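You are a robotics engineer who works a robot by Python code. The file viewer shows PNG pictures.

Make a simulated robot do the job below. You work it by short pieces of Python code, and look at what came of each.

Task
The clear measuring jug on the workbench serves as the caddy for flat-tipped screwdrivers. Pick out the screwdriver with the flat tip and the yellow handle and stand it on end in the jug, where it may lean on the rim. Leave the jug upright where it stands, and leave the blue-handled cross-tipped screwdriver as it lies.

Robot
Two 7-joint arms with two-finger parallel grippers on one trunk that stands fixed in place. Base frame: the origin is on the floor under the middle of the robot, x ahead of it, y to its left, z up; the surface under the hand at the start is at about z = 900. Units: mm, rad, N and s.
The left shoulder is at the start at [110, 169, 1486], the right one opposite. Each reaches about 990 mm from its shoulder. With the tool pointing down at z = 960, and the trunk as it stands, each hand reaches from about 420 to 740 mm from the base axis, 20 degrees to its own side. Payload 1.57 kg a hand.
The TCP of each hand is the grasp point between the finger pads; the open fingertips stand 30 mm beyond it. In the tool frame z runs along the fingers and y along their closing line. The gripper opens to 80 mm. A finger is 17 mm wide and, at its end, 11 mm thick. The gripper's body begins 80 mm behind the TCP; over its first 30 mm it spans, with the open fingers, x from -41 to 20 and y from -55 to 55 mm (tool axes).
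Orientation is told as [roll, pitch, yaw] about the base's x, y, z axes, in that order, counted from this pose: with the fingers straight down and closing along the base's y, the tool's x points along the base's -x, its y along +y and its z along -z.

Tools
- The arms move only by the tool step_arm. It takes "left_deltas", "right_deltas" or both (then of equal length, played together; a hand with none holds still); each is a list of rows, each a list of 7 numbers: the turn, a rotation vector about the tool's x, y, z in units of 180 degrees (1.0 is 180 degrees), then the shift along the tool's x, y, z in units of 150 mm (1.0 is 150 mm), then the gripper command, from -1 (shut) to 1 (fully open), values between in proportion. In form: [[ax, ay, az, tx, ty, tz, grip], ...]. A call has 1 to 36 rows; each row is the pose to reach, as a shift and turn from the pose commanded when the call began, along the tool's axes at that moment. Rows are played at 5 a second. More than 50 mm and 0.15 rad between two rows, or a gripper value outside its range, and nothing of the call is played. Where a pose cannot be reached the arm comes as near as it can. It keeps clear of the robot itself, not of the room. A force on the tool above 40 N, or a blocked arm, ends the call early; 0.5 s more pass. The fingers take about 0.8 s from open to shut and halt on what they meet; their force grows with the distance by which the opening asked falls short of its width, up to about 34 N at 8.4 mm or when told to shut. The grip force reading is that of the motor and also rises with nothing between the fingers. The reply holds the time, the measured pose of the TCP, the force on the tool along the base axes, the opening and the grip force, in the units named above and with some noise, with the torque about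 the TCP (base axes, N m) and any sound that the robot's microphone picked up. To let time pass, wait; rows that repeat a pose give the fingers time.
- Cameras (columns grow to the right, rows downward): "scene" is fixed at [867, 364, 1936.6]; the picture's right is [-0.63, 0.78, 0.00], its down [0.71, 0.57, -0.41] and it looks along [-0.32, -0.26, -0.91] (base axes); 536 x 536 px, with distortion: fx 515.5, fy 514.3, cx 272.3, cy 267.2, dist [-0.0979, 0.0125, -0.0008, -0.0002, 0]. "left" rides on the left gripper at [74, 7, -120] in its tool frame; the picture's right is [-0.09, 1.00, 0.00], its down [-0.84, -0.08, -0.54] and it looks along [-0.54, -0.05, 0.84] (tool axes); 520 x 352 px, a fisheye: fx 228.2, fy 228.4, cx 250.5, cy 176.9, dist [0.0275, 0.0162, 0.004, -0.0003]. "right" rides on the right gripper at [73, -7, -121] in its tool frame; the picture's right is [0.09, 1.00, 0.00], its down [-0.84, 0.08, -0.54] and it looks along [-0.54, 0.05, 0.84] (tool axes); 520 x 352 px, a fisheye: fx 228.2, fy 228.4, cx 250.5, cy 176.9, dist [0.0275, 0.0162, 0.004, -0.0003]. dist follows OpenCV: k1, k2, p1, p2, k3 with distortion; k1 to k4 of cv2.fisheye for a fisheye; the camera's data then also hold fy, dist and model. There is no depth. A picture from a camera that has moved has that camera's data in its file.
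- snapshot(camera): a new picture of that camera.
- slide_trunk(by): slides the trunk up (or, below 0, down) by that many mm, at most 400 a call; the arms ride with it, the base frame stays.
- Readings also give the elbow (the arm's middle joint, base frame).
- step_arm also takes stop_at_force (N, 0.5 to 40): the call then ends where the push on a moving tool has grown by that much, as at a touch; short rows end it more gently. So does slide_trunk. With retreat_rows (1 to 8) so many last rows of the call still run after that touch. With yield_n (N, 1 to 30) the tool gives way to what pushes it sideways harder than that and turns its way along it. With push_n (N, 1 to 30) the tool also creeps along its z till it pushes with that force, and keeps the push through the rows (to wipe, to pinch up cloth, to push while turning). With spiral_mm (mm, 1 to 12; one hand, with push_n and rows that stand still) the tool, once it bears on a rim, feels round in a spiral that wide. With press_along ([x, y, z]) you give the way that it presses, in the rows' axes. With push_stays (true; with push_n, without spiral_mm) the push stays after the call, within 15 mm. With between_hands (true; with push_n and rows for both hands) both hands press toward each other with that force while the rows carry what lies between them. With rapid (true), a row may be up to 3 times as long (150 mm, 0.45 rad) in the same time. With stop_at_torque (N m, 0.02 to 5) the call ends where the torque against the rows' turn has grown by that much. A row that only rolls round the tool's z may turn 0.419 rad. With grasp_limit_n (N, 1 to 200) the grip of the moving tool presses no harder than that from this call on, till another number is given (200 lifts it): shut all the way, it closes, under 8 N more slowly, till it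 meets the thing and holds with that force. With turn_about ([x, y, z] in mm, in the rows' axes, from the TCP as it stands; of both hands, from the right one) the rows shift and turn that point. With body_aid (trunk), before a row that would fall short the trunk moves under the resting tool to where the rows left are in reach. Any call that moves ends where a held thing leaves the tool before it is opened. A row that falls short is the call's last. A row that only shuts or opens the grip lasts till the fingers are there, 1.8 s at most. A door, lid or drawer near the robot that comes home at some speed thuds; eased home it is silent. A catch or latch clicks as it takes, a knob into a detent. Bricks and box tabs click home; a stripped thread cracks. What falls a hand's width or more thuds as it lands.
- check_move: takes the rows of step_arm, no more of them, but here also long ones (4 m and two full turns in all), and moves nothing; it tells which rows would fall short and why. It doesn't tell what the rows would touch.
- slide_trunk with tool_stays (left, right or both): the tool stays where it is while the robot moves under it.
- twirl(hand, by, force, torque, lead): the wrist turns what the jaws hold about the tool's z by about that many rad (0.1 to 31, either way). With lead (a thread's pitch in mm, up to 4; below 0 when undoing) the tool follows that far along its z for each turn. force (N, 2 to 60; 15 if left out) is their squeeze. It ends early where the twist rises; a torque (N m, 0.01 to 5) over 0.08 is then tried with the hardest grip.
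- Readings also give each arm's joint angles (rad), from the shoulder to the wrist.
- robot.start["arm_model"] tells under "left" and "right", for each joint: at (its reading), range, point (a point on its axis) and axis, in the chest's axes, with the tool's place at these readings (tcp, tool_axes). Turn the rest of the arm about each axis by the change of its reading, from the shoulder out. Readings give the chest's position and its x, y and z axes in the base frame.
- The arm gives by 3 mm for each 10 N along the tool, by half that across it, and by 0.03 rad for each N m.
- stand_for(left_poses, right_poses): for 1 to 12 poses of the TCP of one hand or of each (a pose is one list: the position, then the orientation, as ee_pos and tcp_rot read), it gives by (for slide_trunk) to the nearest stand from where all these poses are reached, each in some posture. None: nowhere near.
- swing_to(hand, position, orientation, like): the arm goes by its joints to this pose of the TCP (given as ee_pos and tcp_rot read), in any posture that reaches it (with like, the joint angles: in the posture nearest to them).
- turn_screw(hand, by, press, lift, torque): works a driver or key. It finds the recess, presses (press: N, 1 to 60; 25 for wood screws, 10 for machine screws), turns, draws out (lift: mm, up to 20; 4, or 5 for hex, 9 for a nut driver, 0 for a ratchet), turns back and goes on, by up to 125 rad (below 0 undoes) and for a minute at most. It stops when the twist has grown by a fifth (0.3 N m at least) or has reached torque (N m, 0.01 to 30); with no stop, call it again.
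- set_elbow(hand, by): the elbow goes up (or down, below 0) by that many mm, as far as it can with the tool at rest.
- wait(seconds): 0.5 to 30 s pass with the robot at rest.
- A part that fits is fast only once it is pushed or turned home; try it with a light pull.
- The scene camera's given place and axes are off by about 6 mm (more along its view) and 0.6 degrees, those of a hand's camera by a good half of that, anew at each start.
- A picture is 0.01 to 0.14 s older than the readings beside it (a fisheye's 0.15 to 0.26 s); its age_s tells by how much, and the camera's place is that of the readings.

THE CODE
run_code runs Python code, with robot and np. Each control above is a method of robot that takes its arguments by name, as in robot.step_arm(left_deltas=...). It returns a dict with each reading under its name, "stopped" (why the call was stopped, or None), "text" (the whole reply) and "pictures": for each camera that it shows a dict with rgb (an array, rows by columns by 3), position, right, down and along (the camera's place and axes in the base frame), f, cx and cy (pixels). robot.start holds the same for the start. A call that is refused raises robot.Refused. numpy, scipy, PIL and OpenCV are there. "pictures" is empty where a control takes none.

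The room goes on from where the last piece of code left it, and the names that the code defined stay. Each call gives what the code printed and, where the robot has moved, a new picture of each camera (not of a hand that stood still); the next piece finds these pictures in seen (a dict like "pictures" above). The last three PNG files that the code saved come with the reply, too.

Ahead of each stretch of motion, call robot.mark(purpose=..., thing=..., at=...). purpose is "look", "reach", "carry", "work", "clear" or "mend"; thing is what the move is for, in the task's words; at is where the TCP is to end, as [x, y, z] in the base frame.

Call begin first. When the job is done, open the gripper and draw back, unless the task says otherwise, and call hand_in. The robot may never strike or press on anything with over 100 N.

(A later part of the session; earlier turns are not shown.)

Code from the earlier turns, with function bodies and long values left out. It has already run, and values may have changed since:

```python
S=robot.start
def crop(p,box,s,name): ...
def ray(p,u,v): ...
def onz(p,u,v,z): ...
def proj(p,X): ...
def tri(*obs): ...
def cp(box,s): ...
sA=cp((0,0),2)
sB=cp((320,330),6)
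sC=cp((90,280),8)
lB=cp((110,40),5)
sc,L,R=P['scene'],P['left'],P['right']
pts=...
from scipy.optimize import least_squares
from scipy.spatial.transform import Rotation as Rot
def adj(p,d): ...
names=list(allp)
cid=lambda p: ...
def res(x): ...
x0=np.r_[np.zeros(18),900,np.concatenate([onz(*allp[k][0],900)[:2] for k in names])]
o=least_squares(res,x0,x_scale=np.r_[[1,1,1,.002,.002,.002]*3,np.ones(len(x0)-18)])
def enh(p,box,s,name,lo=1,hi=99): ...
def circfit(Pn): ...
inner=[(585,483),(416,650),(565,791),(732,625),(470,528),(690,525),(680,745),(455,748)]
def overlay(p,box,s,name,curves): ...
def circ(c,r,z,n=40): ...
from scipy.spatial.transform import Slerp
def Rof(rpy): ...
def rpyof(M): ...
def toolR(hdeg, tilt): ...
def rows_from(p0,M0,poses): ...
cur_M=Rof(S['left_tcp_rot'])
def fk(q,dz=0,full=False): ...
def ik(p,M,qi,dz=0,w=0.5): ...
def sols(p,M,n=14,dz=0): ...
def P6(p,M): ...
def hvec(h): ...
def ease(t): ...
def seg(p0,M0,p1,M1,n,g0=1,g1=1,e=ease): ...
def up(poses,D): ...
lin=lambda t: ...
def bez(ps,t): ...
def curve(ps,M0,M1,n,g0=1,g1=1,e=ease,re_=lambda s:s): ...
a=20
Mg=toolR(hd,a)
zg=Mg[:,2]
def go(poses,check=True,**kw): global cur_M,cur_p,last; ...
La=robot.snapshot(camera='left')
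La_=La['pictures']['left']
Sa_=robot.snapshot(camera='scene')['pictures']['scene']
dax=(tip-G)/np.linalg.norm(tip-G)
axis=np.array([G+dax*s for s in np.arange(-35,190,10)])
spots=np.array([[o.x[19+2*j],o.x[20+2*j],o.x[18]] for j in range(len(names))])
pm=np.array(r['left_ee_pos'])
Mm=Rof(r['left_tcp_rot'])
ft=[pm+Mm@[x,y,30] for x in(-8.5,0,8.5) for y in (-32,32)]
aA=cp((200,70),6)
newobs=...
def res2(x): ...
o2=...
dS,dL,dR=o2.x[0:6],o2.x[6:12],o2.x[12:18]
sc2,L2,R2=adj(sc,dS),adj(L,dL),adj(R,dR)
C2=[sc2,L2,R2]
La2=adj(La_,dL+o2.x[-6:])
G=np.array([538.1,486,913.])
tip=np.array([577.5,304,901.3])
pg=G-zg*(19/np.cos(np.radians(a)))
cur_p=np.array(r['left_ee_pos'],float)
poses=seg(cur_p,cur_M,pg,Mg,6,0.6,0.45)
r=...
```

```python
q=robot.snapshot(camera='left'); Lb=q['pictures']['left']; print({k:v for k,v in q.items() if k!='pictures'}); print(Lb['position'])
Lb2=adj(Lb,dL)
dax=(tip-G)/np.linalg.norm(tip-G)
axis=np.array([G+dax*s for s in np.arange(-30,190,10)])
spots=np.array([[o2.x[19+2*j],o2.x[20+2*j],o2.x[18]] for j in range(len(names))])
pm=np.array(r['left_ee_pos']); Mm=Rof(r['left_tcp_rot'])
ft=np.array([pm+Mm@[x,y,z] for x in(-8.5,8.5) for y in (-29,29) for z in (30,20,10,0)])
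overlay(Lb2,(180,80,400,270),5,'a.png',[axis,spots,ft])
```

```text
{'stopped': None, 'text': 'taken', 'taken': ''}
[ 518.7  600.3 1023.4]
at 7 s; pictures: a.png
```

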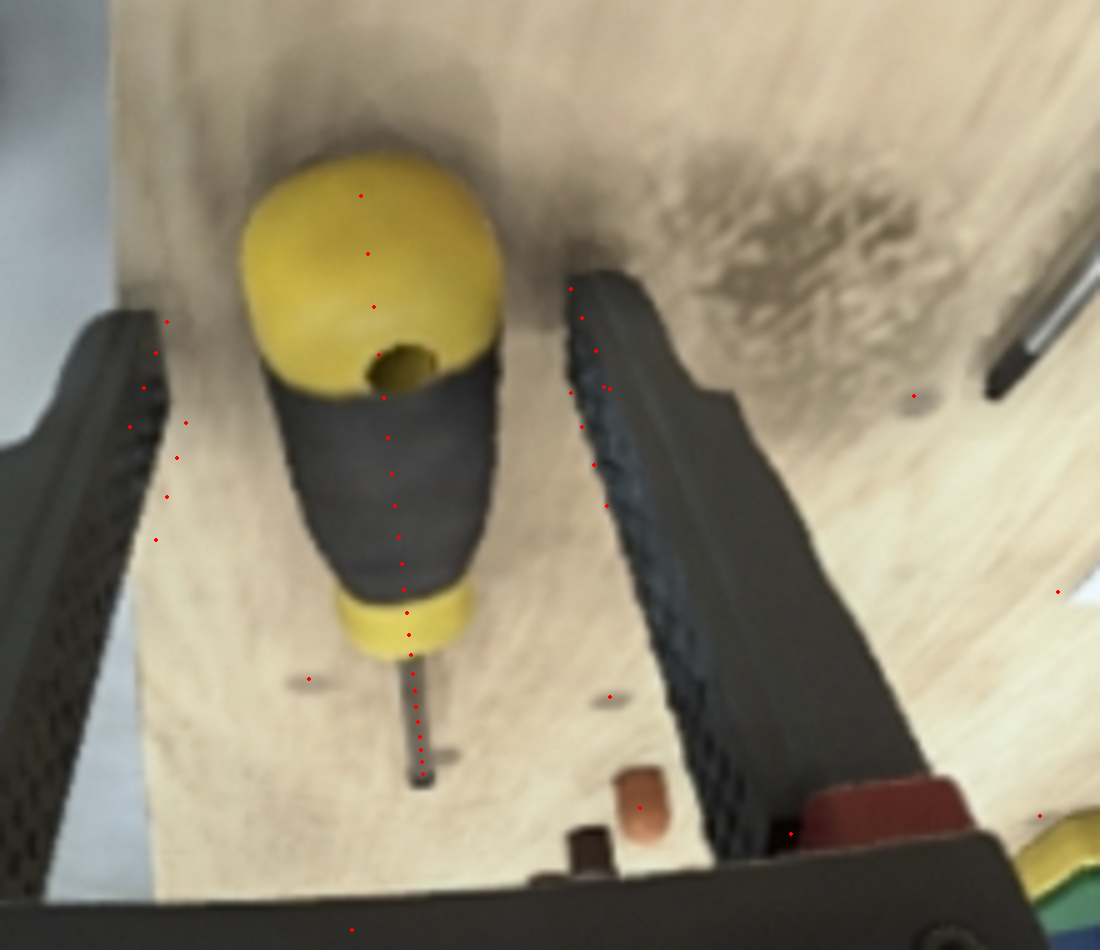

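```python
bA=cp((180,80),5)
newobs2={'spotS':(918,402),'spot1':(307,684),'spot2':(610,700),'cardc1':(1064,603),'spot6':(1043,819)}
def res3(x):
    r=list(res2(x[:-6])); c=adj(Lb,x[6:12]+x[-6:])
    for k,q in newobs2.items():
        j=names.index(k); r+=list((proj(c,[x[19+2*j],x[20+2*j],x[18]])[0]-bA(*q))/0.4)
    r+=list(x[-6:-3]/0.5)+list(x[-3:]/0.002)
    return np.array(r)
o3=least_squares(res3,np.r_[o2.x,np.zeros(6)],x_scale=np.r_[[1,1,1,.002,.002,.002]*3,np.ones(len(x0)-18),[1,1,1,.002,.002,.002]*2])
print(o3.x[:19].round(4),o3.cost, 'sd z',np.sqrt(np.linalg.inv(o3.jac.T@o3.jac)[18,18]))
dS,dL,dR=o3.x[0:6],o3.x[6:12],o3.x[12:18]
sc2,L2,R2=adj(sc,dS),adj(L,dL),adj(R,dR); C2=[sc2,L2,R2]; La2=adj(La_,dL+o3.x[-12:-6]); Lb2=adj(Lb,dL+o3.x[-6:])
for k,q,q2 in [('tip',(371,826),(422,787)),('hole',(334,318),(402,368))]:
    print(k,tri(*([(C2[cid(p)],u,v) for p,u,v in pts[k]]+[(La2,*aA(*q)),(Lb2,*bA(*q2))])))
print('inner',circfit([onz(sc2,*sC(*q),o3.x[18]+3) for q in inner]))
```

```text
[ 6.744000e-01  2.112700e+00 -1.158000e-01 -4.900000e-03  1.200000e-03
 -2.000000e-04 -8.053000e-01 -2.547000e-01  1.101500e+00 -6.800000e-03
 -6.700000e-03 -3.200000e-03  1.747400e+00  1.287000e+00 -2.534000e-01
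  7.000000e-04  5.000000e-03 -2.400000e-03  8.976134e+02] 20.62036795080898 sd z 2.0892245640769
tip (array([578.2, 304.4, 902.7]), [0.4, 0.2, 0.8, 0.5, 0.6])
hole (array([538.6, 501.1, 929.5]), [0.5, 0.3, 0.1, 0.3])
inner (array([813. ,  31.7]), np.float64(40.6), array([-0.2,  0.1, -0.3,  0.1,  0.1, -0.1,  0.2,  0.1]))
at 7 s; pictures: none, as the robot has not moved
```

```python
cur_p=np.array(r['left_ee_pos'],float)
t=cur_p+[0.8,0.2,-4.0]
robot.mark(purpose='reach',thing='flat-tipped screwdriver with the yellow handle',at=[float(x) for x in t])
r=go([(t,Mg,0.3),(t,Mg,0.1),(t,Mg,-1)],check=False)
```

```text
time: 8.1
left_ee_pos: [534.8, 489.3, 931.0]
left_tcp_rot: [-0.001, -0.352, -1.359]
left_contact_force: [-0.4, 0.6, 0.2]
left_mean force: [-0.35, -0.05, -0.25]
left_torque: [0.02, 0.05, 0.01]
left_gripper_width: 32.6
left_finger_force: 33.6
left_joint angles: [1.215, 0.461, -0.269, -0.017, 0.22, -0.499, -2.07]
left_elbow: [367.0, 474.7, 1245.6]
right_ee_pos: [655.7, -168.2, 1188.9]
right_tcp_rot: [-0.001, 0.001, 0.002]
right_contact_force: [-0.3, 0.8, -0.4]
right_mean force: [-0.2, 0.38, -0.02]
right_torque: [-0.01, -0.01, -0.01]
right_gripper_width: 80.2
right_finger_force: 0.2
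right_joint angles: [0.862, 0.586, -0.555, 0.106, 0.194, -0.691, 0.335]
right_elbow: [471.9, -232.1, 1404.7]
left joints allow a turn about the tool's z of: [0.873, -5.236]
trunk travel left (down, up): [-800.0, 90.0]
chest position: [4.1, 0.9, 1400.9]
chest axes: [[1.0, 0.0, -0.0031], [0.0, 1.0, -0.0009], [0.0031, 0.0009, 1.0]]
aim [536.5 491.3 933. ] [ 0.    -0.349 -1.356]
at 8 s; pictures: scene, left
```

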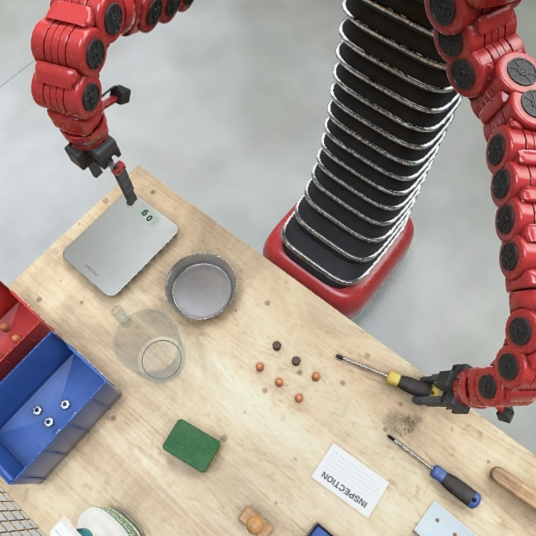

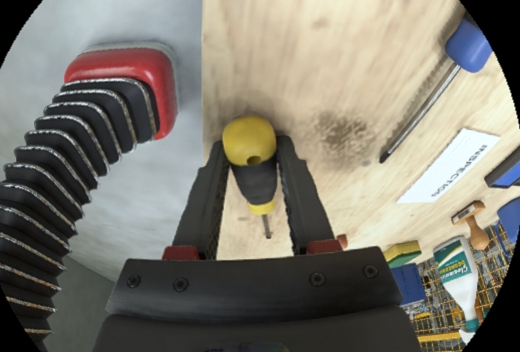

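```python
Lc=robot.snapshot(camera='left')['pictures']['left']; Sc=robot.snapshot(camera='scene')['pictures']['scene']
pm=np.array(r['left_ee_pos']); Mm=Rof(r['left_tcp_rot']); pm_g,Mm_g=pm.copy(),Mm.copy()
crop(Lc,(200,100,320,260),7,'a.png'); crop(Sc,(320,330,500,450),6,'b.png')
```

```text
at 8 s; pictures: a.png, b.png
```

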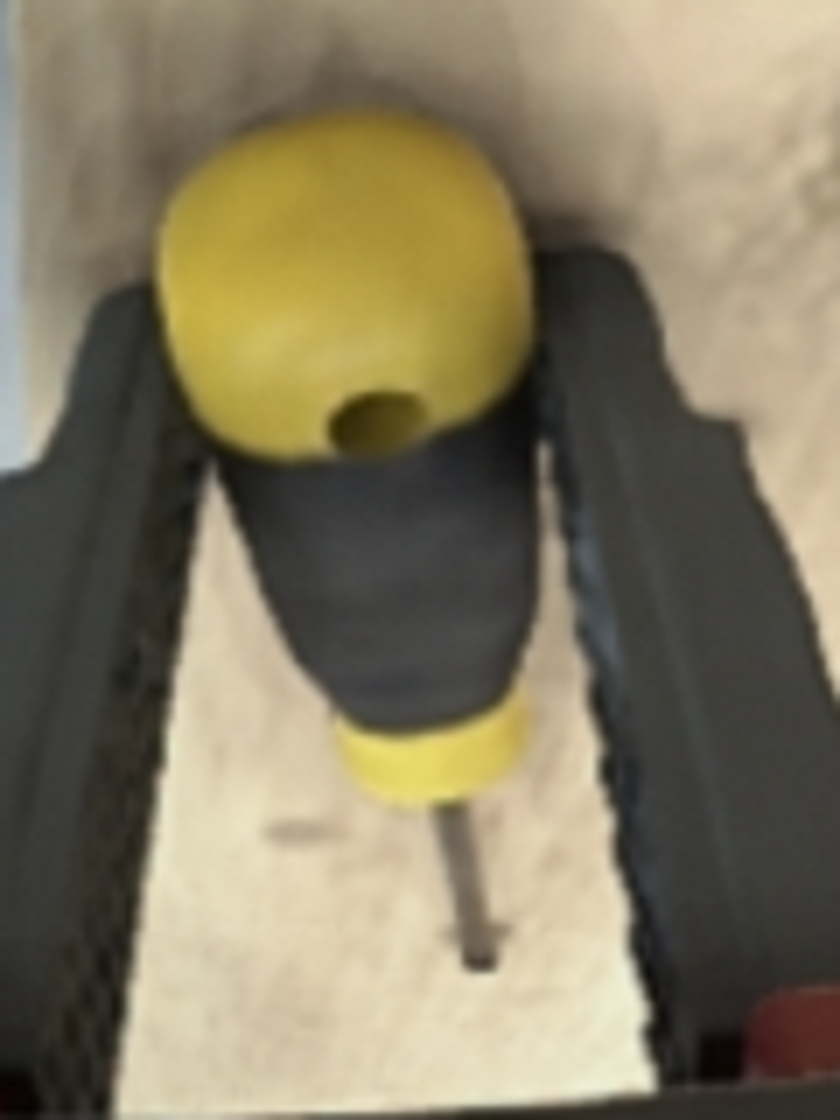

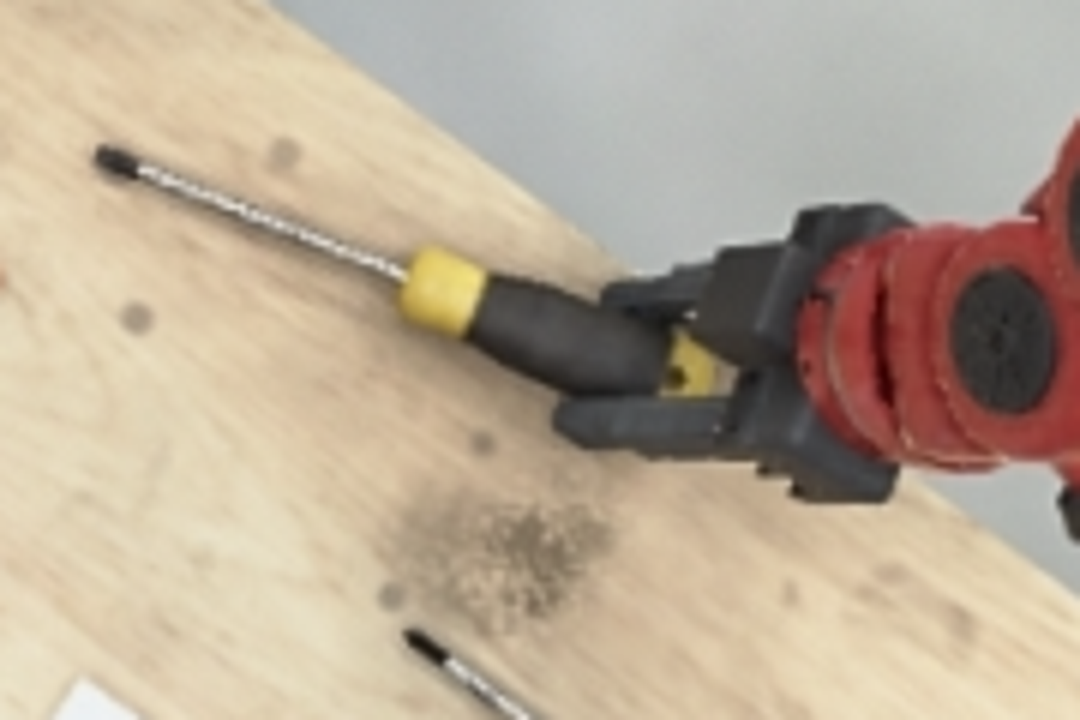

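```python
cA=cp((200,100),7)
tipw,e=tri((adj(Sc,dS),*sB(96,155)),(adj(Lc,dL),*cA(480,968))); print(tipw,e)
tip_t=Mm_g.T@(tipw-pm_g); print('tip in tool',tip_t.round(1))
Gw=pm_g+Mm_g[:,2]*((pm_g[2]-914.3)/np.cos(np.radians(20))); G_t=Mm_g.T@(Gw-pm_g); print(G_t.round(1))
ax_t=(tip_t-G_t)/np.linalg.norm(tip_t-G_t); print(ax_t,np.linalg.norm(tip_t-G_t),np.degrees(np.arccos(ax_t[2])))
ZT=897.8; J=np.array([812.5,31.2]); ZR=ZT+147
h=-25; hv=hvec(h)
def pose_for(tipw,b,h=h):
    M=toolR(h,np.degrees(np.arctan2(-ax_t[0],ax_t[2]))+b)
    return np.array(tipw)-M@tip_t,M
p1,M1=pose_for(np.r_[J,ZR+35],8)
cur_p=pm_g.copy()
poses=curve([cur_p,cur_p+[0,0,170],[660,370,1290],p1],cur_M,M1,24,-1,-1,re_=lambda s:ease(np.clip((s-0.08)/0.92,0,1))*0.5+0.5*np.clip((s-0.08)/0.92,0,1))
pp=np.array([cur_p]+[x[0] for x in poses]); print(np.linalg.norm(np.diff(pp,axis=0),axis=1).max(), max(np.linalg.norm(Rot.from_matrix(poses[i][1].T@poses[i+1][1]).as_rotvec()) for i in range(len(poses)-1)))
for p,M,g in poses:
    t=p+M@tip_t; print(p.round(0),t.round(0),round(np.linalg.norm(t[:2]-J)))
p2,M2=pose_for(np.r_[J,ZT+3]+hv*24,23)
print(p2)
print(robot.check_move(left_deltas=rows_from(cur_p,cur_M,poses+seg(p1,M1,p2,M2,8,-1,-1)+seg(p2,M2,p2-M2[:,2]*70+[0,0,40],M2,3)))['text'])
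```

```text
[583.1 305.5 901.1] [0.4, 0.4]
tip in tool [-167.9    8.7   93.5]
[-0.   0.  17.8]
[-0.9105315   0.04705378  0.41075336] 184.39471282447488 65.7478315446747
43.263400951880264 0.10909424975763693
[535. 489. 934.] [584. 306. 903.] 357
[535. 489. 941.] [584. 306. 911.] 357
[535. 489. 953.] [584. 305. 923.] 356
[537. 487. 969.] [586. 304. 938.] 355
[539. 485. 988.] [591. 302. 961.] 349
[ 543.  480. 1010.] [601. 298. 988.] 341
[ 549.  474. 1033.] [ 613.  293. 1019.] 329
[ 556.  464. 1057.] [ 629.  286. 1053.] 314
[ 565.  452. 1081.] [ 648.  278. 1087.] 297
[ 576.  436. 1101.] [ 668.  268. 1121.] 278
[ 588.  417. 1119.] [ 690.  257. 1153.] 257
[ 601.  394. 1131.] [ 712.  244. 1181.] 236
[ 613.  367. 1137.] [ 732.  230. 1202.] 215
[ 626.  338. 1137.] [ 750.  214. 1216.] 193
[ 638.  306. 1130.] [ 766.  195. 1221.] 170
[ 649.  273. 1115.] [ 779.  175. 1218.] 147
[ 659.  238. 1095.] [ 789.  152. 1207.] 123
[ 667.  204. 1070.] [ 797.  129. 1189.] 99
[ 673.  172. 1042.] [ 803.  105. 1167.] 74
[ 678.  143. 1013.] [ 807.   82. 1142.] 51
[681. 117. 986.] [ 810.   62. 1118.] 31
[683.  98. 965.] [ 811.   46. 1098.] 15
[684.  86. 950.] [ 812.   35. 1085.] 4
[685.  81. 945.] [ 812.   31. 1080.] 0
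[742.45334595  54.28986773 735.03496469]
left hand would fall short: row 13, 14, 15, 16, 17, 18, 19, 20, 29, 30, 31, 32, 33, 34, 35 (row 13: joint 3, 6 at its end (1 is at the shoulder); short by 10.0 mm and 0.035 rad; the last pose is in reach with the trunk moved by -100.0 mm; with body_aid the robot looks for a place from which the rows are in reach)
at 8 s; pictures: scene
```

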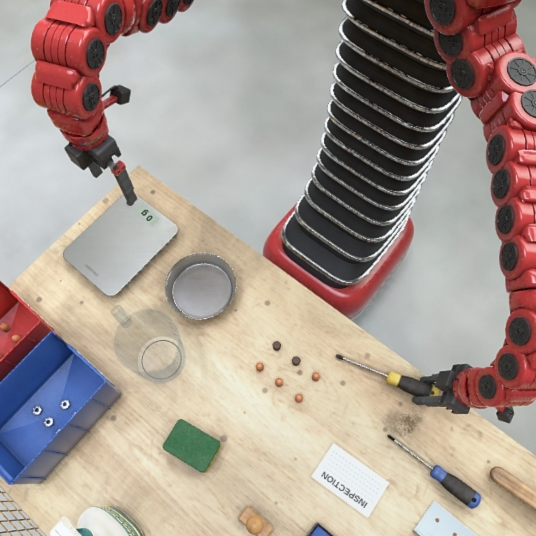

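```python
def align(a,b):
    v=np.cross(a,b); s=np.linalg.norm(v); 
    return Rot.from_rotvec(v/s*np.arctan2(s,a@b)).as_matrix() if s>1e-9 else np.eye(3)
th0=np.degrees(np.arctan2(-ax_t[0],ax_t[2]))
def pose_for(tipw,b,f,lean):
    # fingers head toward f, camera on top; the handle leans by b toward heading 'lean'
    M=toolR(f+180,-th0); M=align(M@ax_t,np.array([0,0,-1.]))@M
    d=-hvec(lean)*np.sin(np.radians(b))+np.array([0,0,-np.cos(np.radians(b))])
    M=align(np.array([0,0,-1.]),d)@M
    return np.array(tipw)-M@tip_t,M
qg=np.array(r['left_joint angles'])
print(fk(qg)[0],pm_g)
def track(poses,q):
    Q=[];E=[]
    for p,M,g in poses:
        q,e=ik(p,M,q,0,3.0); Q.append(q);E.append(e)
    return np.array(Q),np.array(E)
def rr(s): 
    u=np.clip((s-0.06)/0.94,0,1); return u
for f in (-20,0,15,30,45):
  for nm,lean in (('toward',f+180),('away',f)):
    p1,M1=pose_for(np.r_[J,ZR+35],8,f,lean); p2,M2=pose_for(np.r_[J,ZT+3]-hvec(lean)*24,23,f,lean)
    poses=curve([cur_p,cur_p+[0,0,200],[700,360,1290],p1],cur_M,M1,22,-1,-1,e=lin,re_=rr)+seg(p1,M1,p2,M2,6,-1,-1,e=lin)+seg(p2,M2,p2-M2[:,2]*70+[0,0,40],M2,2)
    Q,E=track(poses,qg)
    print(f,nm,'rot',round(np.degrees(np.linalg.norm(Rot.from_matrix(cur_M.T@M1).as_rotvec()))),E.max().round(1),Q[21].round(2),Q[27].round(2))
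    print('     ',robot.check_move(left_deltas=rows_from(cur_p,cur_M,poses))['text'][:230])
```

```text
[530.20217273 477.60158945 985.64419997] [534.8 489.3 931. ]
-20 toward rot 143 71.4 [ 0.78  0.65 -0.63 -0.07  0.19 -0.03 -3.  ] [-0.13  0.42  0.02 -0.16 -0.3   0.32 -3.  ]
      every row is in reach
-20 away rot 138 33.6 [ 0.67  0.6  -0.56  0.07  0.02 -0.31 -2.98] [ 0.3   0.47 -0.36  0.05 -0.28 -0.29 -3.  ]
      left hand would fall short: row 21, 22, 23, 24, 25, 26, 27, 28, 29, 30 (row 21: joint 7 at its end (1 is at the shoulder); short by 45.0 mm and 0.122 rad; another posture of the arm reaches the last pose; with body_aid the robot l
0 toward rot 131 92.1 [ 0.32  0.64 -0.63 -0.3  -1.88 -0.25 -0.41] [ 0.52  0.31 -0.53 -0.3  -2.73 -0.58 -0.55]
      every row is in reach
0 away rot 123 41.0 [ 0.5   0.6  -0.57  0.04 -0.46 -0.35 -2.38] [-0.08  0.43 -0.11  0.14 -0.28 -0.38 -2.89]
      left hand would fall short: row 6, 7, 8, 9, 10, 11, 12, 13, 14, 15, 16, 17, 18, 19, 20, 21, 22, 23 (row 6: joint 3, 6 at its end (1 is at the shoulder); short by 6.0 mm and 0.017 rad; another posture of the arm reaches the last po
15 toward rot 122 80.5 [ 0.05  0.63 -0.51 -0.28 -1.55 -0.31 -0.67] [ 0.08  0.36 -0.41 -0.25 -2.24 -0.57 -0.44]
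      every row is in reach
15 away rot 113 37.4 [ 0.3   0.58 -0.51  0.04 -0.72 -0.42 -2.15] [-0.15  0.43 -0.11  0.14 -0.49 -0.41 -2.57]
      left hand would fall short: row 6, 7, 8, 9, 10, 11, 12, 13, 14, 15, 16, 17, 18, 19, 20, 21, 22, 23, 24 (row 6: joint 3, 6 at its end (1 is at the shoulder); short by 6.0 mm and 0.017 rad; another posture of the arm reaches the las
30 toward rot 114 62.2 [ 0.1   0.56 -0.53 -0.08 -1.22 -0.47 -1.4 ] [-0.36  0.31 -0.2  -0.03 -1.95 -0.48 -0.93]
      left hand would fall short: row 6, 7, 8, 9, 10, 11, 12, 13, 14, 15, 16, 17, 18, 23, 24, 25, 26, 27, 28, 29, 30 (row 6: joint 3, 6 at its end (1 is at the shoulder); short by 10.0 mm and 0.035 rad; another posture of the arm reache
30 away rot 104 31.2 [-0.05  0.54 -0.3   0.08 -0.89 -0.49 -2.11] [-0.18  0.43 -0.12  0.13 -0.65 -0.44 -2.27]
      left hand would fall short: row 6, 7, 8, 9, 10, 11, 12, 13, 14, 15, 16, 17, 18, 19, 20, 21, 22, 23, 24, 25, 28 (row 6: joint 3, 6 at its end (1 is at the shoulder); short by 5.0 mm and 0.017 rad; another posture of the arm reaches
45 toward rot 107 55.3 [-0.39  0.49 -0.19  0.06 -1.33 -0.53 -1.73] [-0.41  0.33 -0.19  0.   -1.75 -0.51 -1.09]
      left hand would fall short: row 6, 7, 8, 9, 10, 11, 12, 13, 14, 15, 16, 17, 18, 19, 20, 21, 22, 23, 24, 25, 26, 27, 28, 29, 30 (row 6: joint 3, 6 at its end (1 is at the shoulder); short by 18.0 mm and 0.07 rad; the last pose is i
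45 away rot 95 51.7 [-0.28  0.52 -0.16  0.1  -0.98 -0.53 -2.03] [-0.2   0.43 -0.13  0.12 -0.75 -0.48 -2.02]
      left hand would fall short: row 7, 8, 9, 10, 11, 12, 13, 14, 15, 16, 17, 18, 19, 20, 21, 22, 23, 24, 25, 26, 27, 28, 29, 30 (row 7: joint 3, 6 at its end (1 is at the shoulder); short by 27.0 mm and 0.087 rad; no clear posture rea
at 8 s; pictures: scene
```

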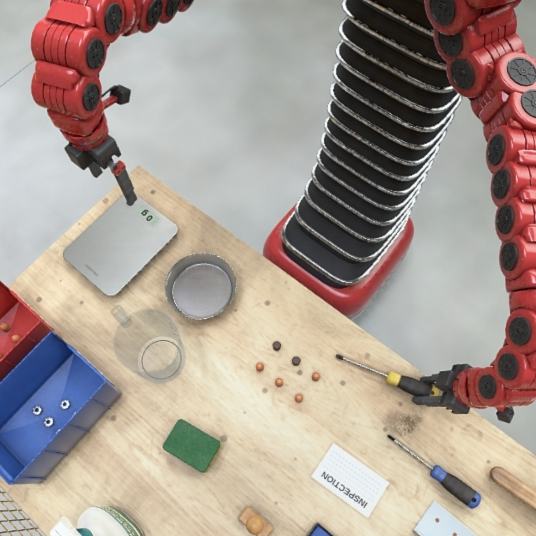

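```python
panS=[(331,572),(402,505),(472,575),(402,639),(352,525),(352,620),(452,620)]
panL=[(62,265),(250,73),(441,275),(260,467),(118,128),(118,410),(390,405)]
for z in (940,950,960,970,980): print(z,circfit([onz(sc2,*sA(*q),z) for q in panS])[:2],circfit([onz(L2,*lB(*q),z) for q in panL])[:2])
f=5; lean=f+180
p1,M1=pose_for(np.r_[J,ZR+35],8,f,lean); p2,M2=pose_for(np.r_[J,ZT+3]-hvec(lean)*24,23,f,lean)
def rr(s): return np.clip((s-0.05)/0.95,0,1)
carry=curve([cur_p,cur_p+[0,0,210],[700,340,1300],p1],cur_M,M1,28,-1,-1,re_=rr)
pp=np.array([cur_p]+[x[0] for x in carry]); print(np.linalg.norm(np.diff(pp,axis=0),axis=1).max(), max(np.linalg.norm(Rot.from_matrix(carry[i][1].T@carry[i+1][1]).as_rotvec()) for i in range(len(carry)-1)))
for p,M,g in carry:
    t=p+M@tip_t; print(p.round(0),t.round(0),round(np.linalg.norm(t[:2]-J)))
print(p2,p2+M2@G_t)
print(robot.check_move(left_deltas=rows_from(cur_p,cur_M,carry+seg(p1,M1,p2,M2,6,-1,-1)+seg(p2,M2,p2-M2[:,2]*70+[0,0,40],M2,2)))['text'])
```

```text
940 (array([6.476e+02, 1.000e-01]), np.float64(75.2)) (array([648.7,  -0.7]), np.float64(73.9))
950 (array([649.8,   3.8]), np.float64(74.4)) (array([647. ,   3.8]), np.float64(72.0))
960 (array([652. ,   7.4]), np.float64(73.7)) (array([645.3,   8.4]), np.float64(70.1))
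970 (array([654.2,  11.1]), np.float64(72.9)) (array([643.6,  12.9]), np.float64(68.2))
980 (array([656.4,  14.8]), np.float64(72.2)) (array([641.9,  17.4]), np.float64(66.3))
37.13633044510083 0.12548127611486512
[535. 489. 933.] [584. 306. 903.] 357
[535. 489. 940.] [584. 306. 910.] 357
[535. 489. 951.] [584. 305. 921.] 357
[536. 488. 965.] [584. 304. 934.] 356
[538. 486. 983.] [580. 302. 944.] 357
[ 541.  483. 1003.] [576. 300. 956.] 358
[ 546.  478. 1025.] [573. 296. 969.] 357
[ 552.  472. 1049.] [572. 292. 981.] 355
[ 560.  463. 1073.] [573. 288. 994.] 351
[ 570.  451. 1098.] [ 576.  282. 1007.] 345
[ 582.  436. 1123.] [ 582.  275. 1018.] 335
[ 596.  419. 1147.] [ 590.  267. 1029.] 324
[ 610.  399. 1169.] [ 602.  257. 1039.] 309
[ 626.  376. 1190.] [ 615.  246. 1048.] 292
[ 642.  350. 1209.] [ 631.  233. 1056.] 271
[ 659.  321. 1225.] [ 649.  219. 1063.] 249
[ 675.  291. 1239.] [ 668.  203. 1069.] 224
[ 691.  259. 1251.] [ 688.  185. 1073.] 198
[ 706.  227. 1259.] [ 707.  166. 1077.] 171
[ 719.  194. 1265.] [ 727.  146. 1079.] 143
[ 731.  162. 1269.] [ 745.  126. 1081.] 116
[ 742.  131. 1271.] [ 761.  105. 1082.] 90
[ 750.  103. 1272.] [ 776.   86. 1082.] 66
[ 758.   78. 1271.] [ 789.   68. 1081.] 44
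[ 763.   57. 1270.] [ 799.   53. 1081.] 26
[ 767.   41. 1269.] [ 806.   41. 1080.] 12
[ 769.   31. 1268.] [ 811.   34. 1080.] 3
[ 770.   27. 1267.] [ 813.   31. 1080.] 0
[ 746.96748771   25.12146987 1070.92601547] [ 764.63408579   27.01227514 1070.53622811]
every row is in reach
at 8 s; pictures: scene
```

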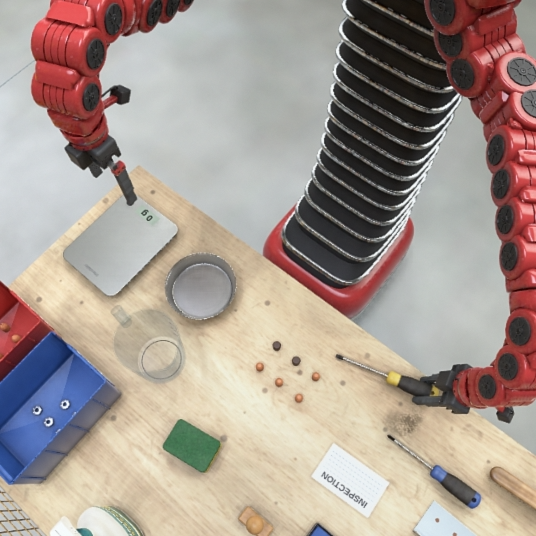

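```python
robot.mark(purpose='carry',thing='flat-tipped screwdriver with the yellow handle',at=[float(x) for x in p2])
r=go(carry)
```

```text
time: 16.8
left_ee_pos: [770.4, 26.7, 1268.9]
left_tcp_rot: [-0.158, 1.282, 3.083]
left_contact_force: [0.5, -0.1, -0.8]
left_torque: [0.0, 0.06, 0.02]
left_gripper_width: 32.3
left_finger_force: 34.3
left_joint angles: [-0.908, 0.241, 0.632, 0.396, 0.281, -0.463, -2.478]
left_elbow: [411.4, 108.0, 1224.3]
right_ee_pos: [654.8, -169.2, 1188.3]
right_tcp_rot: [0.001, 0.001, 0.002]
right_contact_force: [0.2, -1.0, 0.3]
right_torque: [0.06, -0.02, -0.02]
right_gripper_width: 80.2
right_finger_force: 0.0
right_joint angles: [0.84, 0.618, -0.527, 0.099, 0.283, -0.698, 0.344]
right_elbow: [473.4, -232.4, 1401.6]
left joints allow a turn about the tool's z of: [0.524, -6.109]
trunk travel left (down, up): [-800.0, 90.0]
chest position: [4.6, -0.3, 1374.2]
chest axes: [[1.0, 0.0, -0.0033], [0.0, 1.0, 0.0006], [0.0033, -0.0006, 1.0]]
aim [ 770.    27.1 1267.4] [-0.165  1.283  3.077]
at 17 s; pictures: scene, left
```

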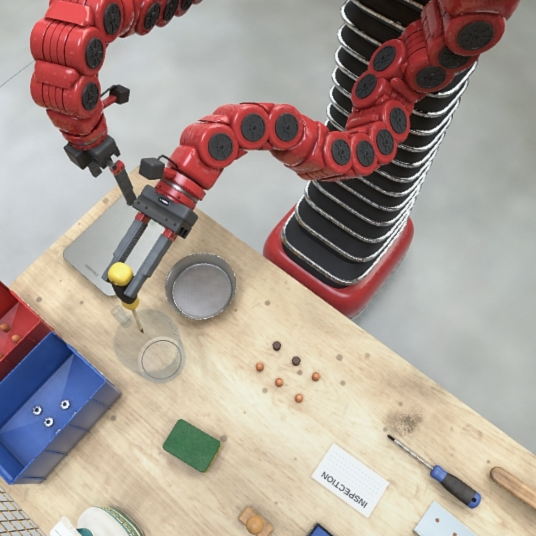

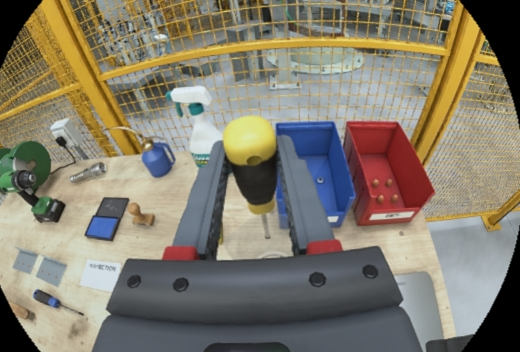

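```python
Sd=robot.snapshot(camera='scene')['pictures']['scene']; Ld=robot.snapshot(camera='left')['pictures']['left']; Rd=robot.snapshot(camera='right')['pictures']['right']
pm=np.array(r['left_ee_pos']); Mm=Rof(r['left_tcp_rot'])
tw=pm+Mm@tip_t; print(tw)
cv=[circ(J,50,ZT),circ(J,58,ZR),np.array([tw]),np.array([pm+Mm@G_t])]
overlay(adj(Sd,dS),(80,250,220,400),7,'a.png',cv)
overlay(adj(Ld,dL),(200,100,330,290),6,'b.png',cv)
overlay(adj(Rd,dR),(270,130,520,352),4,'c.png',cv)
```

```text
[ 812.70287671   30.37427232 1081.26656389]
at 17 s; pictures: a.png, b.png, c.png
```

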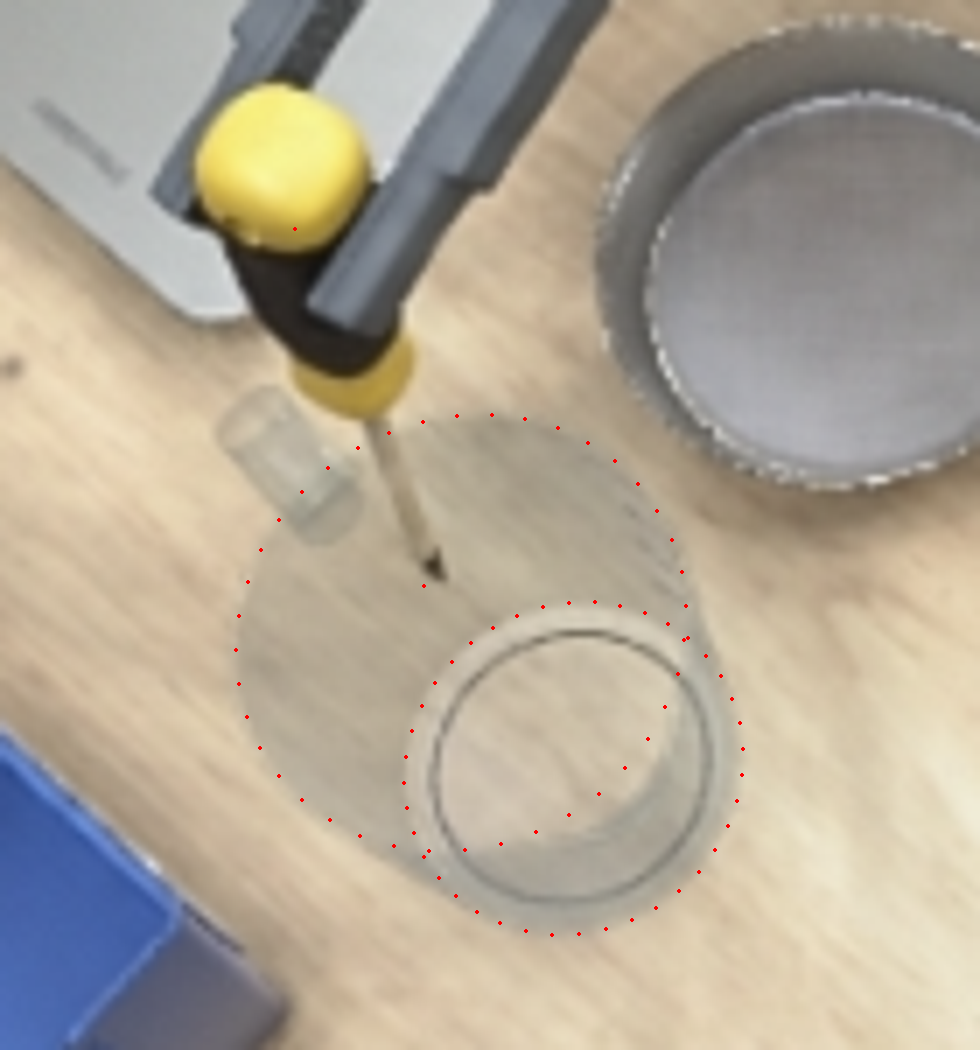

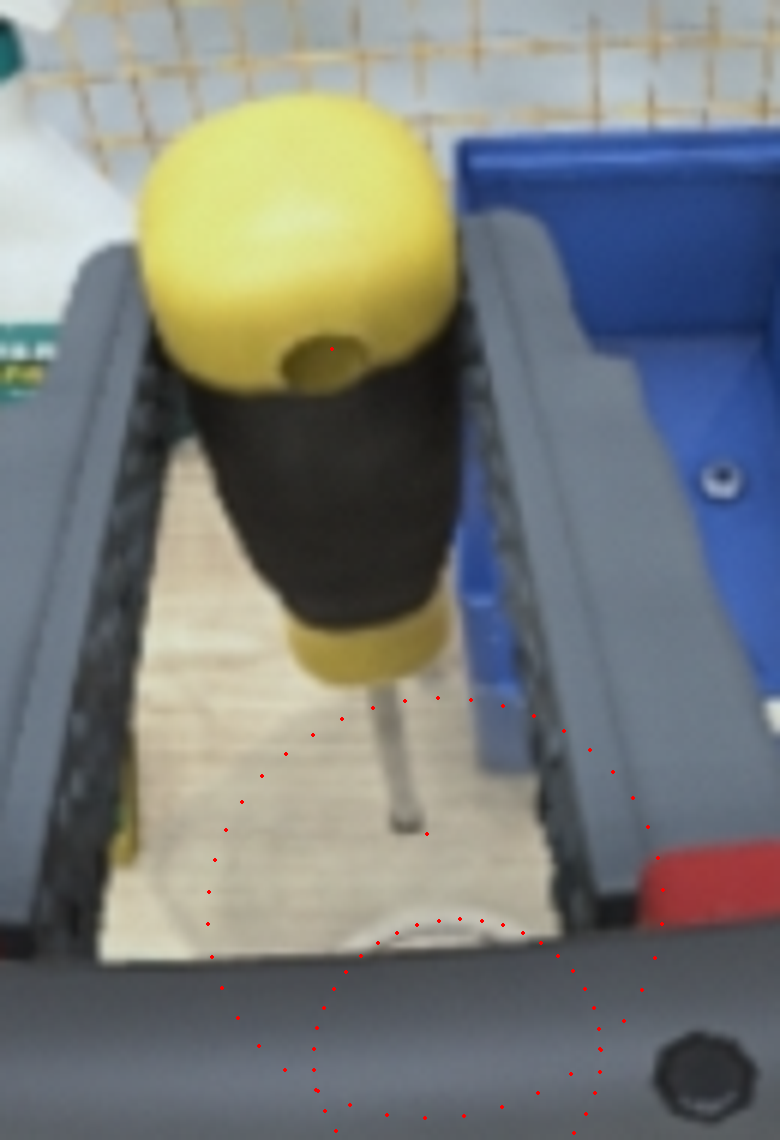

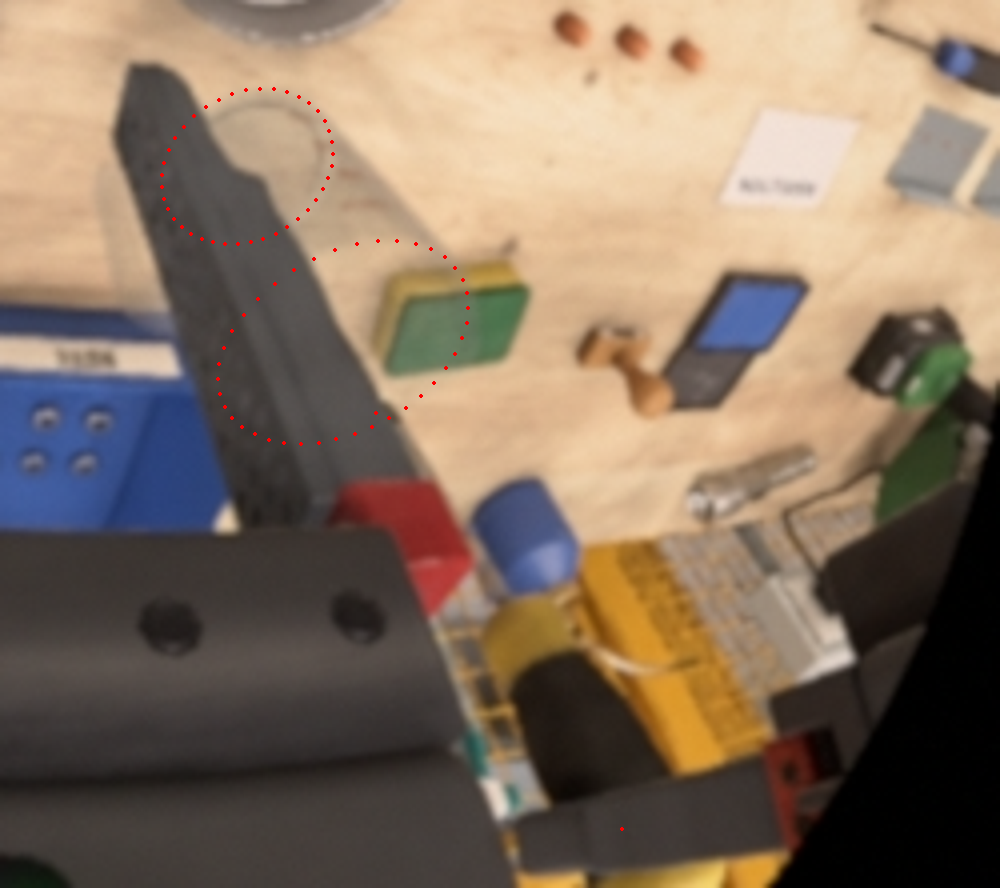

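```python
def camM(p):
    M=np.stack([p['right'],p['down'],p['along']],1); U,_,Vt=np.linalg.svd(M); return U@Vt
def rel(p,pos,rot):
    M=Rof(rot); return M.T@(p['position']-np.array(pos)), M.T@camM(p)
c0,K0=rel(L,S['left_ee_pos'],S['left_tcp_rot']); print(c0,K0.round(3))
c1,K1=rel(r['pictures']['left'],r['left_ee_pos'],r['left_tcp_rot']) if r['pictures'] else (None,None); print(c1,K1)
c1,K1=rel(Ld,r['left_ee_pos'],r['left_tcp_rot']); print(c1,K1.round(3))
c1,K1=rel(Lc,pm_g,rpyof(Mm_g)); print(c1,K1.round(3))
c1,K1=rel(Lb,[535.7,491.1,937.0],[0.005,-0.35,-1.358]); print(c1,K1.round(3))
dA=cp((80,250),7); dB=cp((200,100),6)
tw2,e=tri((adj(Sd,dS),*dA(439,579)),(adj(Ld,dL),*dB(406,831))); print(tw2,e, Mm.T@(tw2-pm))
enh(Ld,(200,190,330,290),8,'a.png',0.72,0.95)
crop(Rd,(290,140,410,240),8,'b.png')
```

```text
[  72.44781932    7.12779641 -120.25534497] [[-0.091 -0.836 -0.54 ]
 [ 0.996 -0.077 -0.049]
 [-0.    -0.543  0.84 ]]
None None
[  73.00692091    5.68904759 -118.29790462] [[-0.094 -0.837 -0.539]
 [ 0.996 -0.079 -0.05 ]
 [-0.    -0.541  0.841]]
[  74.81378434    8.08058937 -120.80903008] [[-0.091 -0.836 -0.541]
 [ 0.996 -0.078 -0.048]
 [-0.002 -0.543  0.84 ]]
[  74.01199145    7.04071196 -118.95904126] [[-0.092 -0.836 -0.54 ]
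 [ 0.996 -0.078 -0.049]
 [-0.002 -0.542  0.84 ]]
[ 809.8   34.8 1089.1] [0.2, 0.2] [-161.28728907    3.65404328   88.98914739]
at 17 s; pictures: a.png, b.png
```

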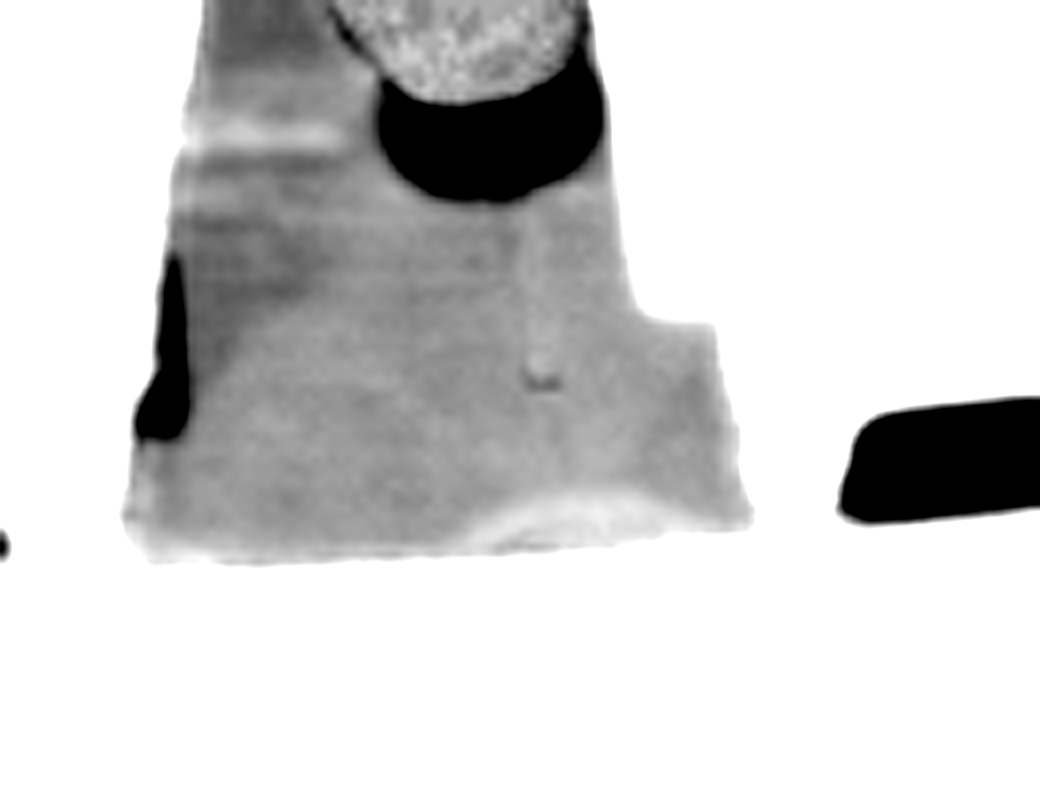

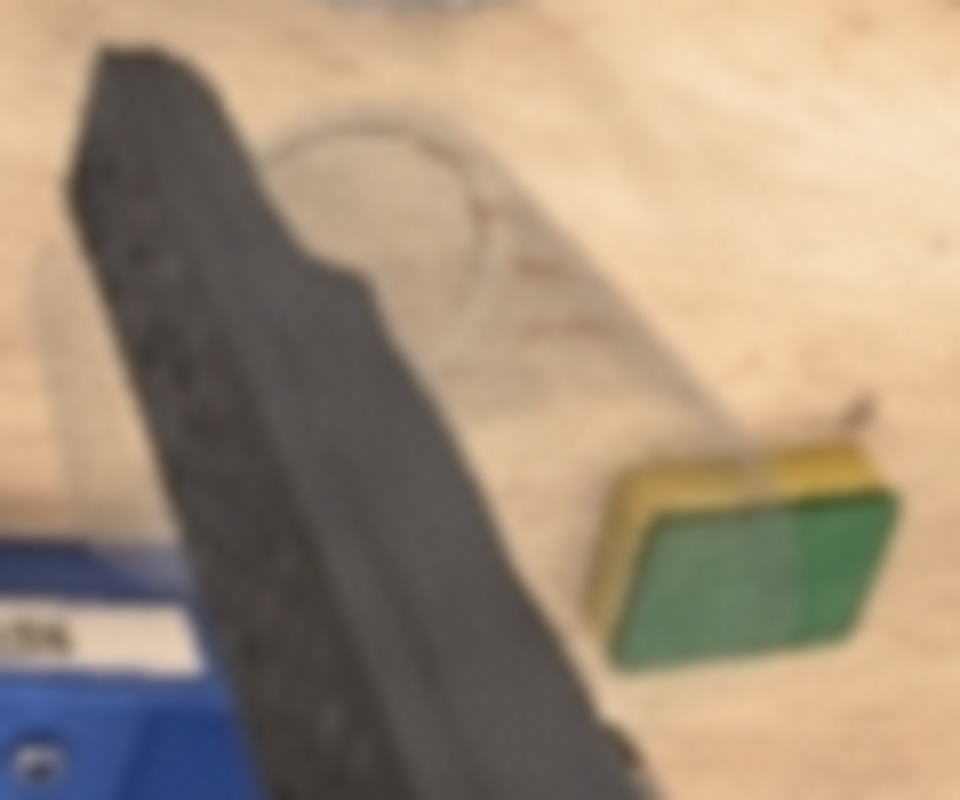

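```python
tip_t=np.array([-166.5,5.5,92.5]); ax_t=(tip_t-G_t)/np.linalg.norm(tip_t-G_t); th0=np.degrees(np.arctan2(-ax_t[0],ax_t[2]))
Jh=np.array([814.0,31.5])
tipF=np.r_[Jh,ZT+3]-hvec(lean)*27
pF,MF=pose_for(tipF,23,f,lean)
cur_p=np.array(r['left_ee_pos'],float)
t0=cur_p+cur_M@tip_t
sl=Slerp([0,1],Rot.from_matrix([cur_M,MF])); ins=[]
n=13
for i in range(1,n+1):
    s=ease(i/n); M=sl(s).as_matrix(); t=t0*(1-s)+(tipF+[0,0,9])*s
    ins.append((t-M@tip_t,M,-1))
    d=-(M@ax_t); u=(ZR-t[2])/d[2]; X=t+d*u
    print(t.round(0),(t-M@tip_t).round(0),'at rim: along',round(u),'r',round(np.linalg.norm(X[:2]-Jh),1))
robot.mark(purpose='carry',thing='flat-tipped screwdriver with the yellow handle',at=[float(x) for x in pF])
r=go(ins)
```

```text
[ 813.   34. 1080.] [ 770.   27. 1266.] at rim: along -36 r 4.9
[ 814.   34. 1072.] [ 769.   27. 1257.] at rim: along -28 r 5.1
[ 816.   34. 1060.] [ 768.   27. 1244.] at rim: along -15 r 5.3
[ 819.   34. 1044.] [ 766.   26. 1227.] at rim: along 1 r 5.0
[ 822.   34. 1026.] [ 764.   26. 1207.] at rim: along 19 r 3.7
[ 825.   34. 1006.] [ 762.   26. 1186.] at rim: along 40 r 1.4
[828.  34. 986.] [ 760.   26. 1164.] at rim: along 61 r 2.9
[831.  34. 967.] [ 758.   26. 1143.] at rim: along 82 r 7.8
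[834.  34. 949.] [ 756.   26. 1122.] at rim: along 102 r 13.6
[837.  34. 933.] [ 754.   26. 1105.] at rim: along 119 r 19.6
[839.  34. 921.] [ 753.   26. 1091.] at rim: along 134 r 25.0
[840.  34. 913.] [ 752.   26. 1082.] at rim: along 143 r 28.9
[841.  34. 910.] [ 752.   26. 1078.] at rim: along 147 r 30.3
time: 20.8
left_ee_pos: [753.6, 27.5, 1076.5]
left_tcp_rot: [-0.96, 1.534, 2.28]
left_contact_force: [0.3, 0.1, -0.7]
left_torque: [-0.02, 0.02, 0.0]
left_gripper_width: 32.0
left_finger_force: 33.8
left_joint angles: [-0.942, 0.091, 0.424, 0.335, -0.634, -0.293, -1.77]
left_elbow: [351.2, 124.5, 1064.3]
right_ee_pos: [654.8, -169.2, 1188.3]
right_tcp_rot: [0.001, 0.001, 0.002]
right_contact_force: [-0.7, -0.8, 0.0]
right_torque: [0.01, 0.0, -0.01]
right_gripper_width: 80.2
right_finger_force: 0.1
right_joint angles: [0.84, 0.618, -0.527, 0.099, 0.283, -0.696, 0.342]
right_elbow: [473.4, -232.4, 1401.6]
left joints allow a turn about the tool's z of: [1.396, -5.236]
trunk travel left (down, up): [-774.0, 116.0]
chest position: [5.2, 0.2, 1375.6]
chest axes: [[1.0, 0.0, -0.0031], [0.0, 1.0, 0.0005], [0.0031, -0.0005, 1.0]]
aim [ 752.1   25.9 1078.2] [-0.939  1.536  2.301]
at 21 s; pictures: scene, left
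```

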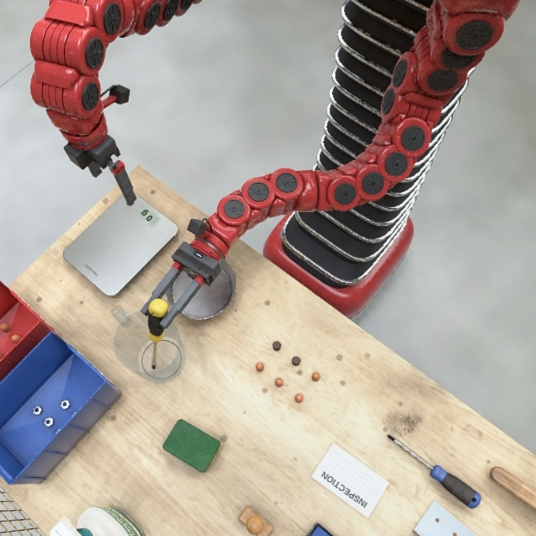

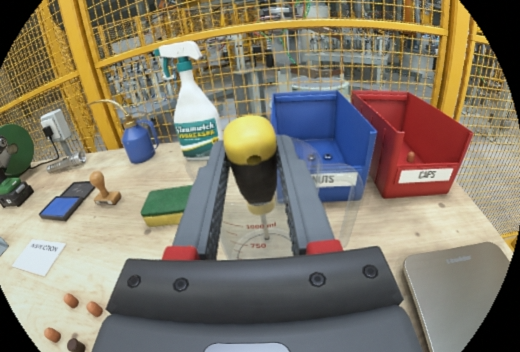

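```python
Se=robot.snapshot(camera='scene')['pictures']['scene']; Le=robot.snapshot(camera='left')['pictures']['left']; Re=robot.snapshot(camera='right')['pictures']['right']
pm=np.array(r['left_ee_pos']); Mm=Rof(r['left_tcp_rot'])
tw=pm+Mm@tip_t; print(tw)
cv=[circ(J,50,ZT),circ(J,58,ZR),np.array([tw])]
overlay(adj(Se,dS),(100,280,210,390),9,'a.png',cv)
overlay(adj(Le,dL),(160,100,380,280),5,'b.png',cv+[circ(J,40.7,ZT+3)])
overlay(adj(Re,dR),(290,130,440,270),7,'c.png',cv)
```

```text
[842.17855545  35.79247128 907.99532815]
at 21 s; pictures: a.png, b.png, c.png
```

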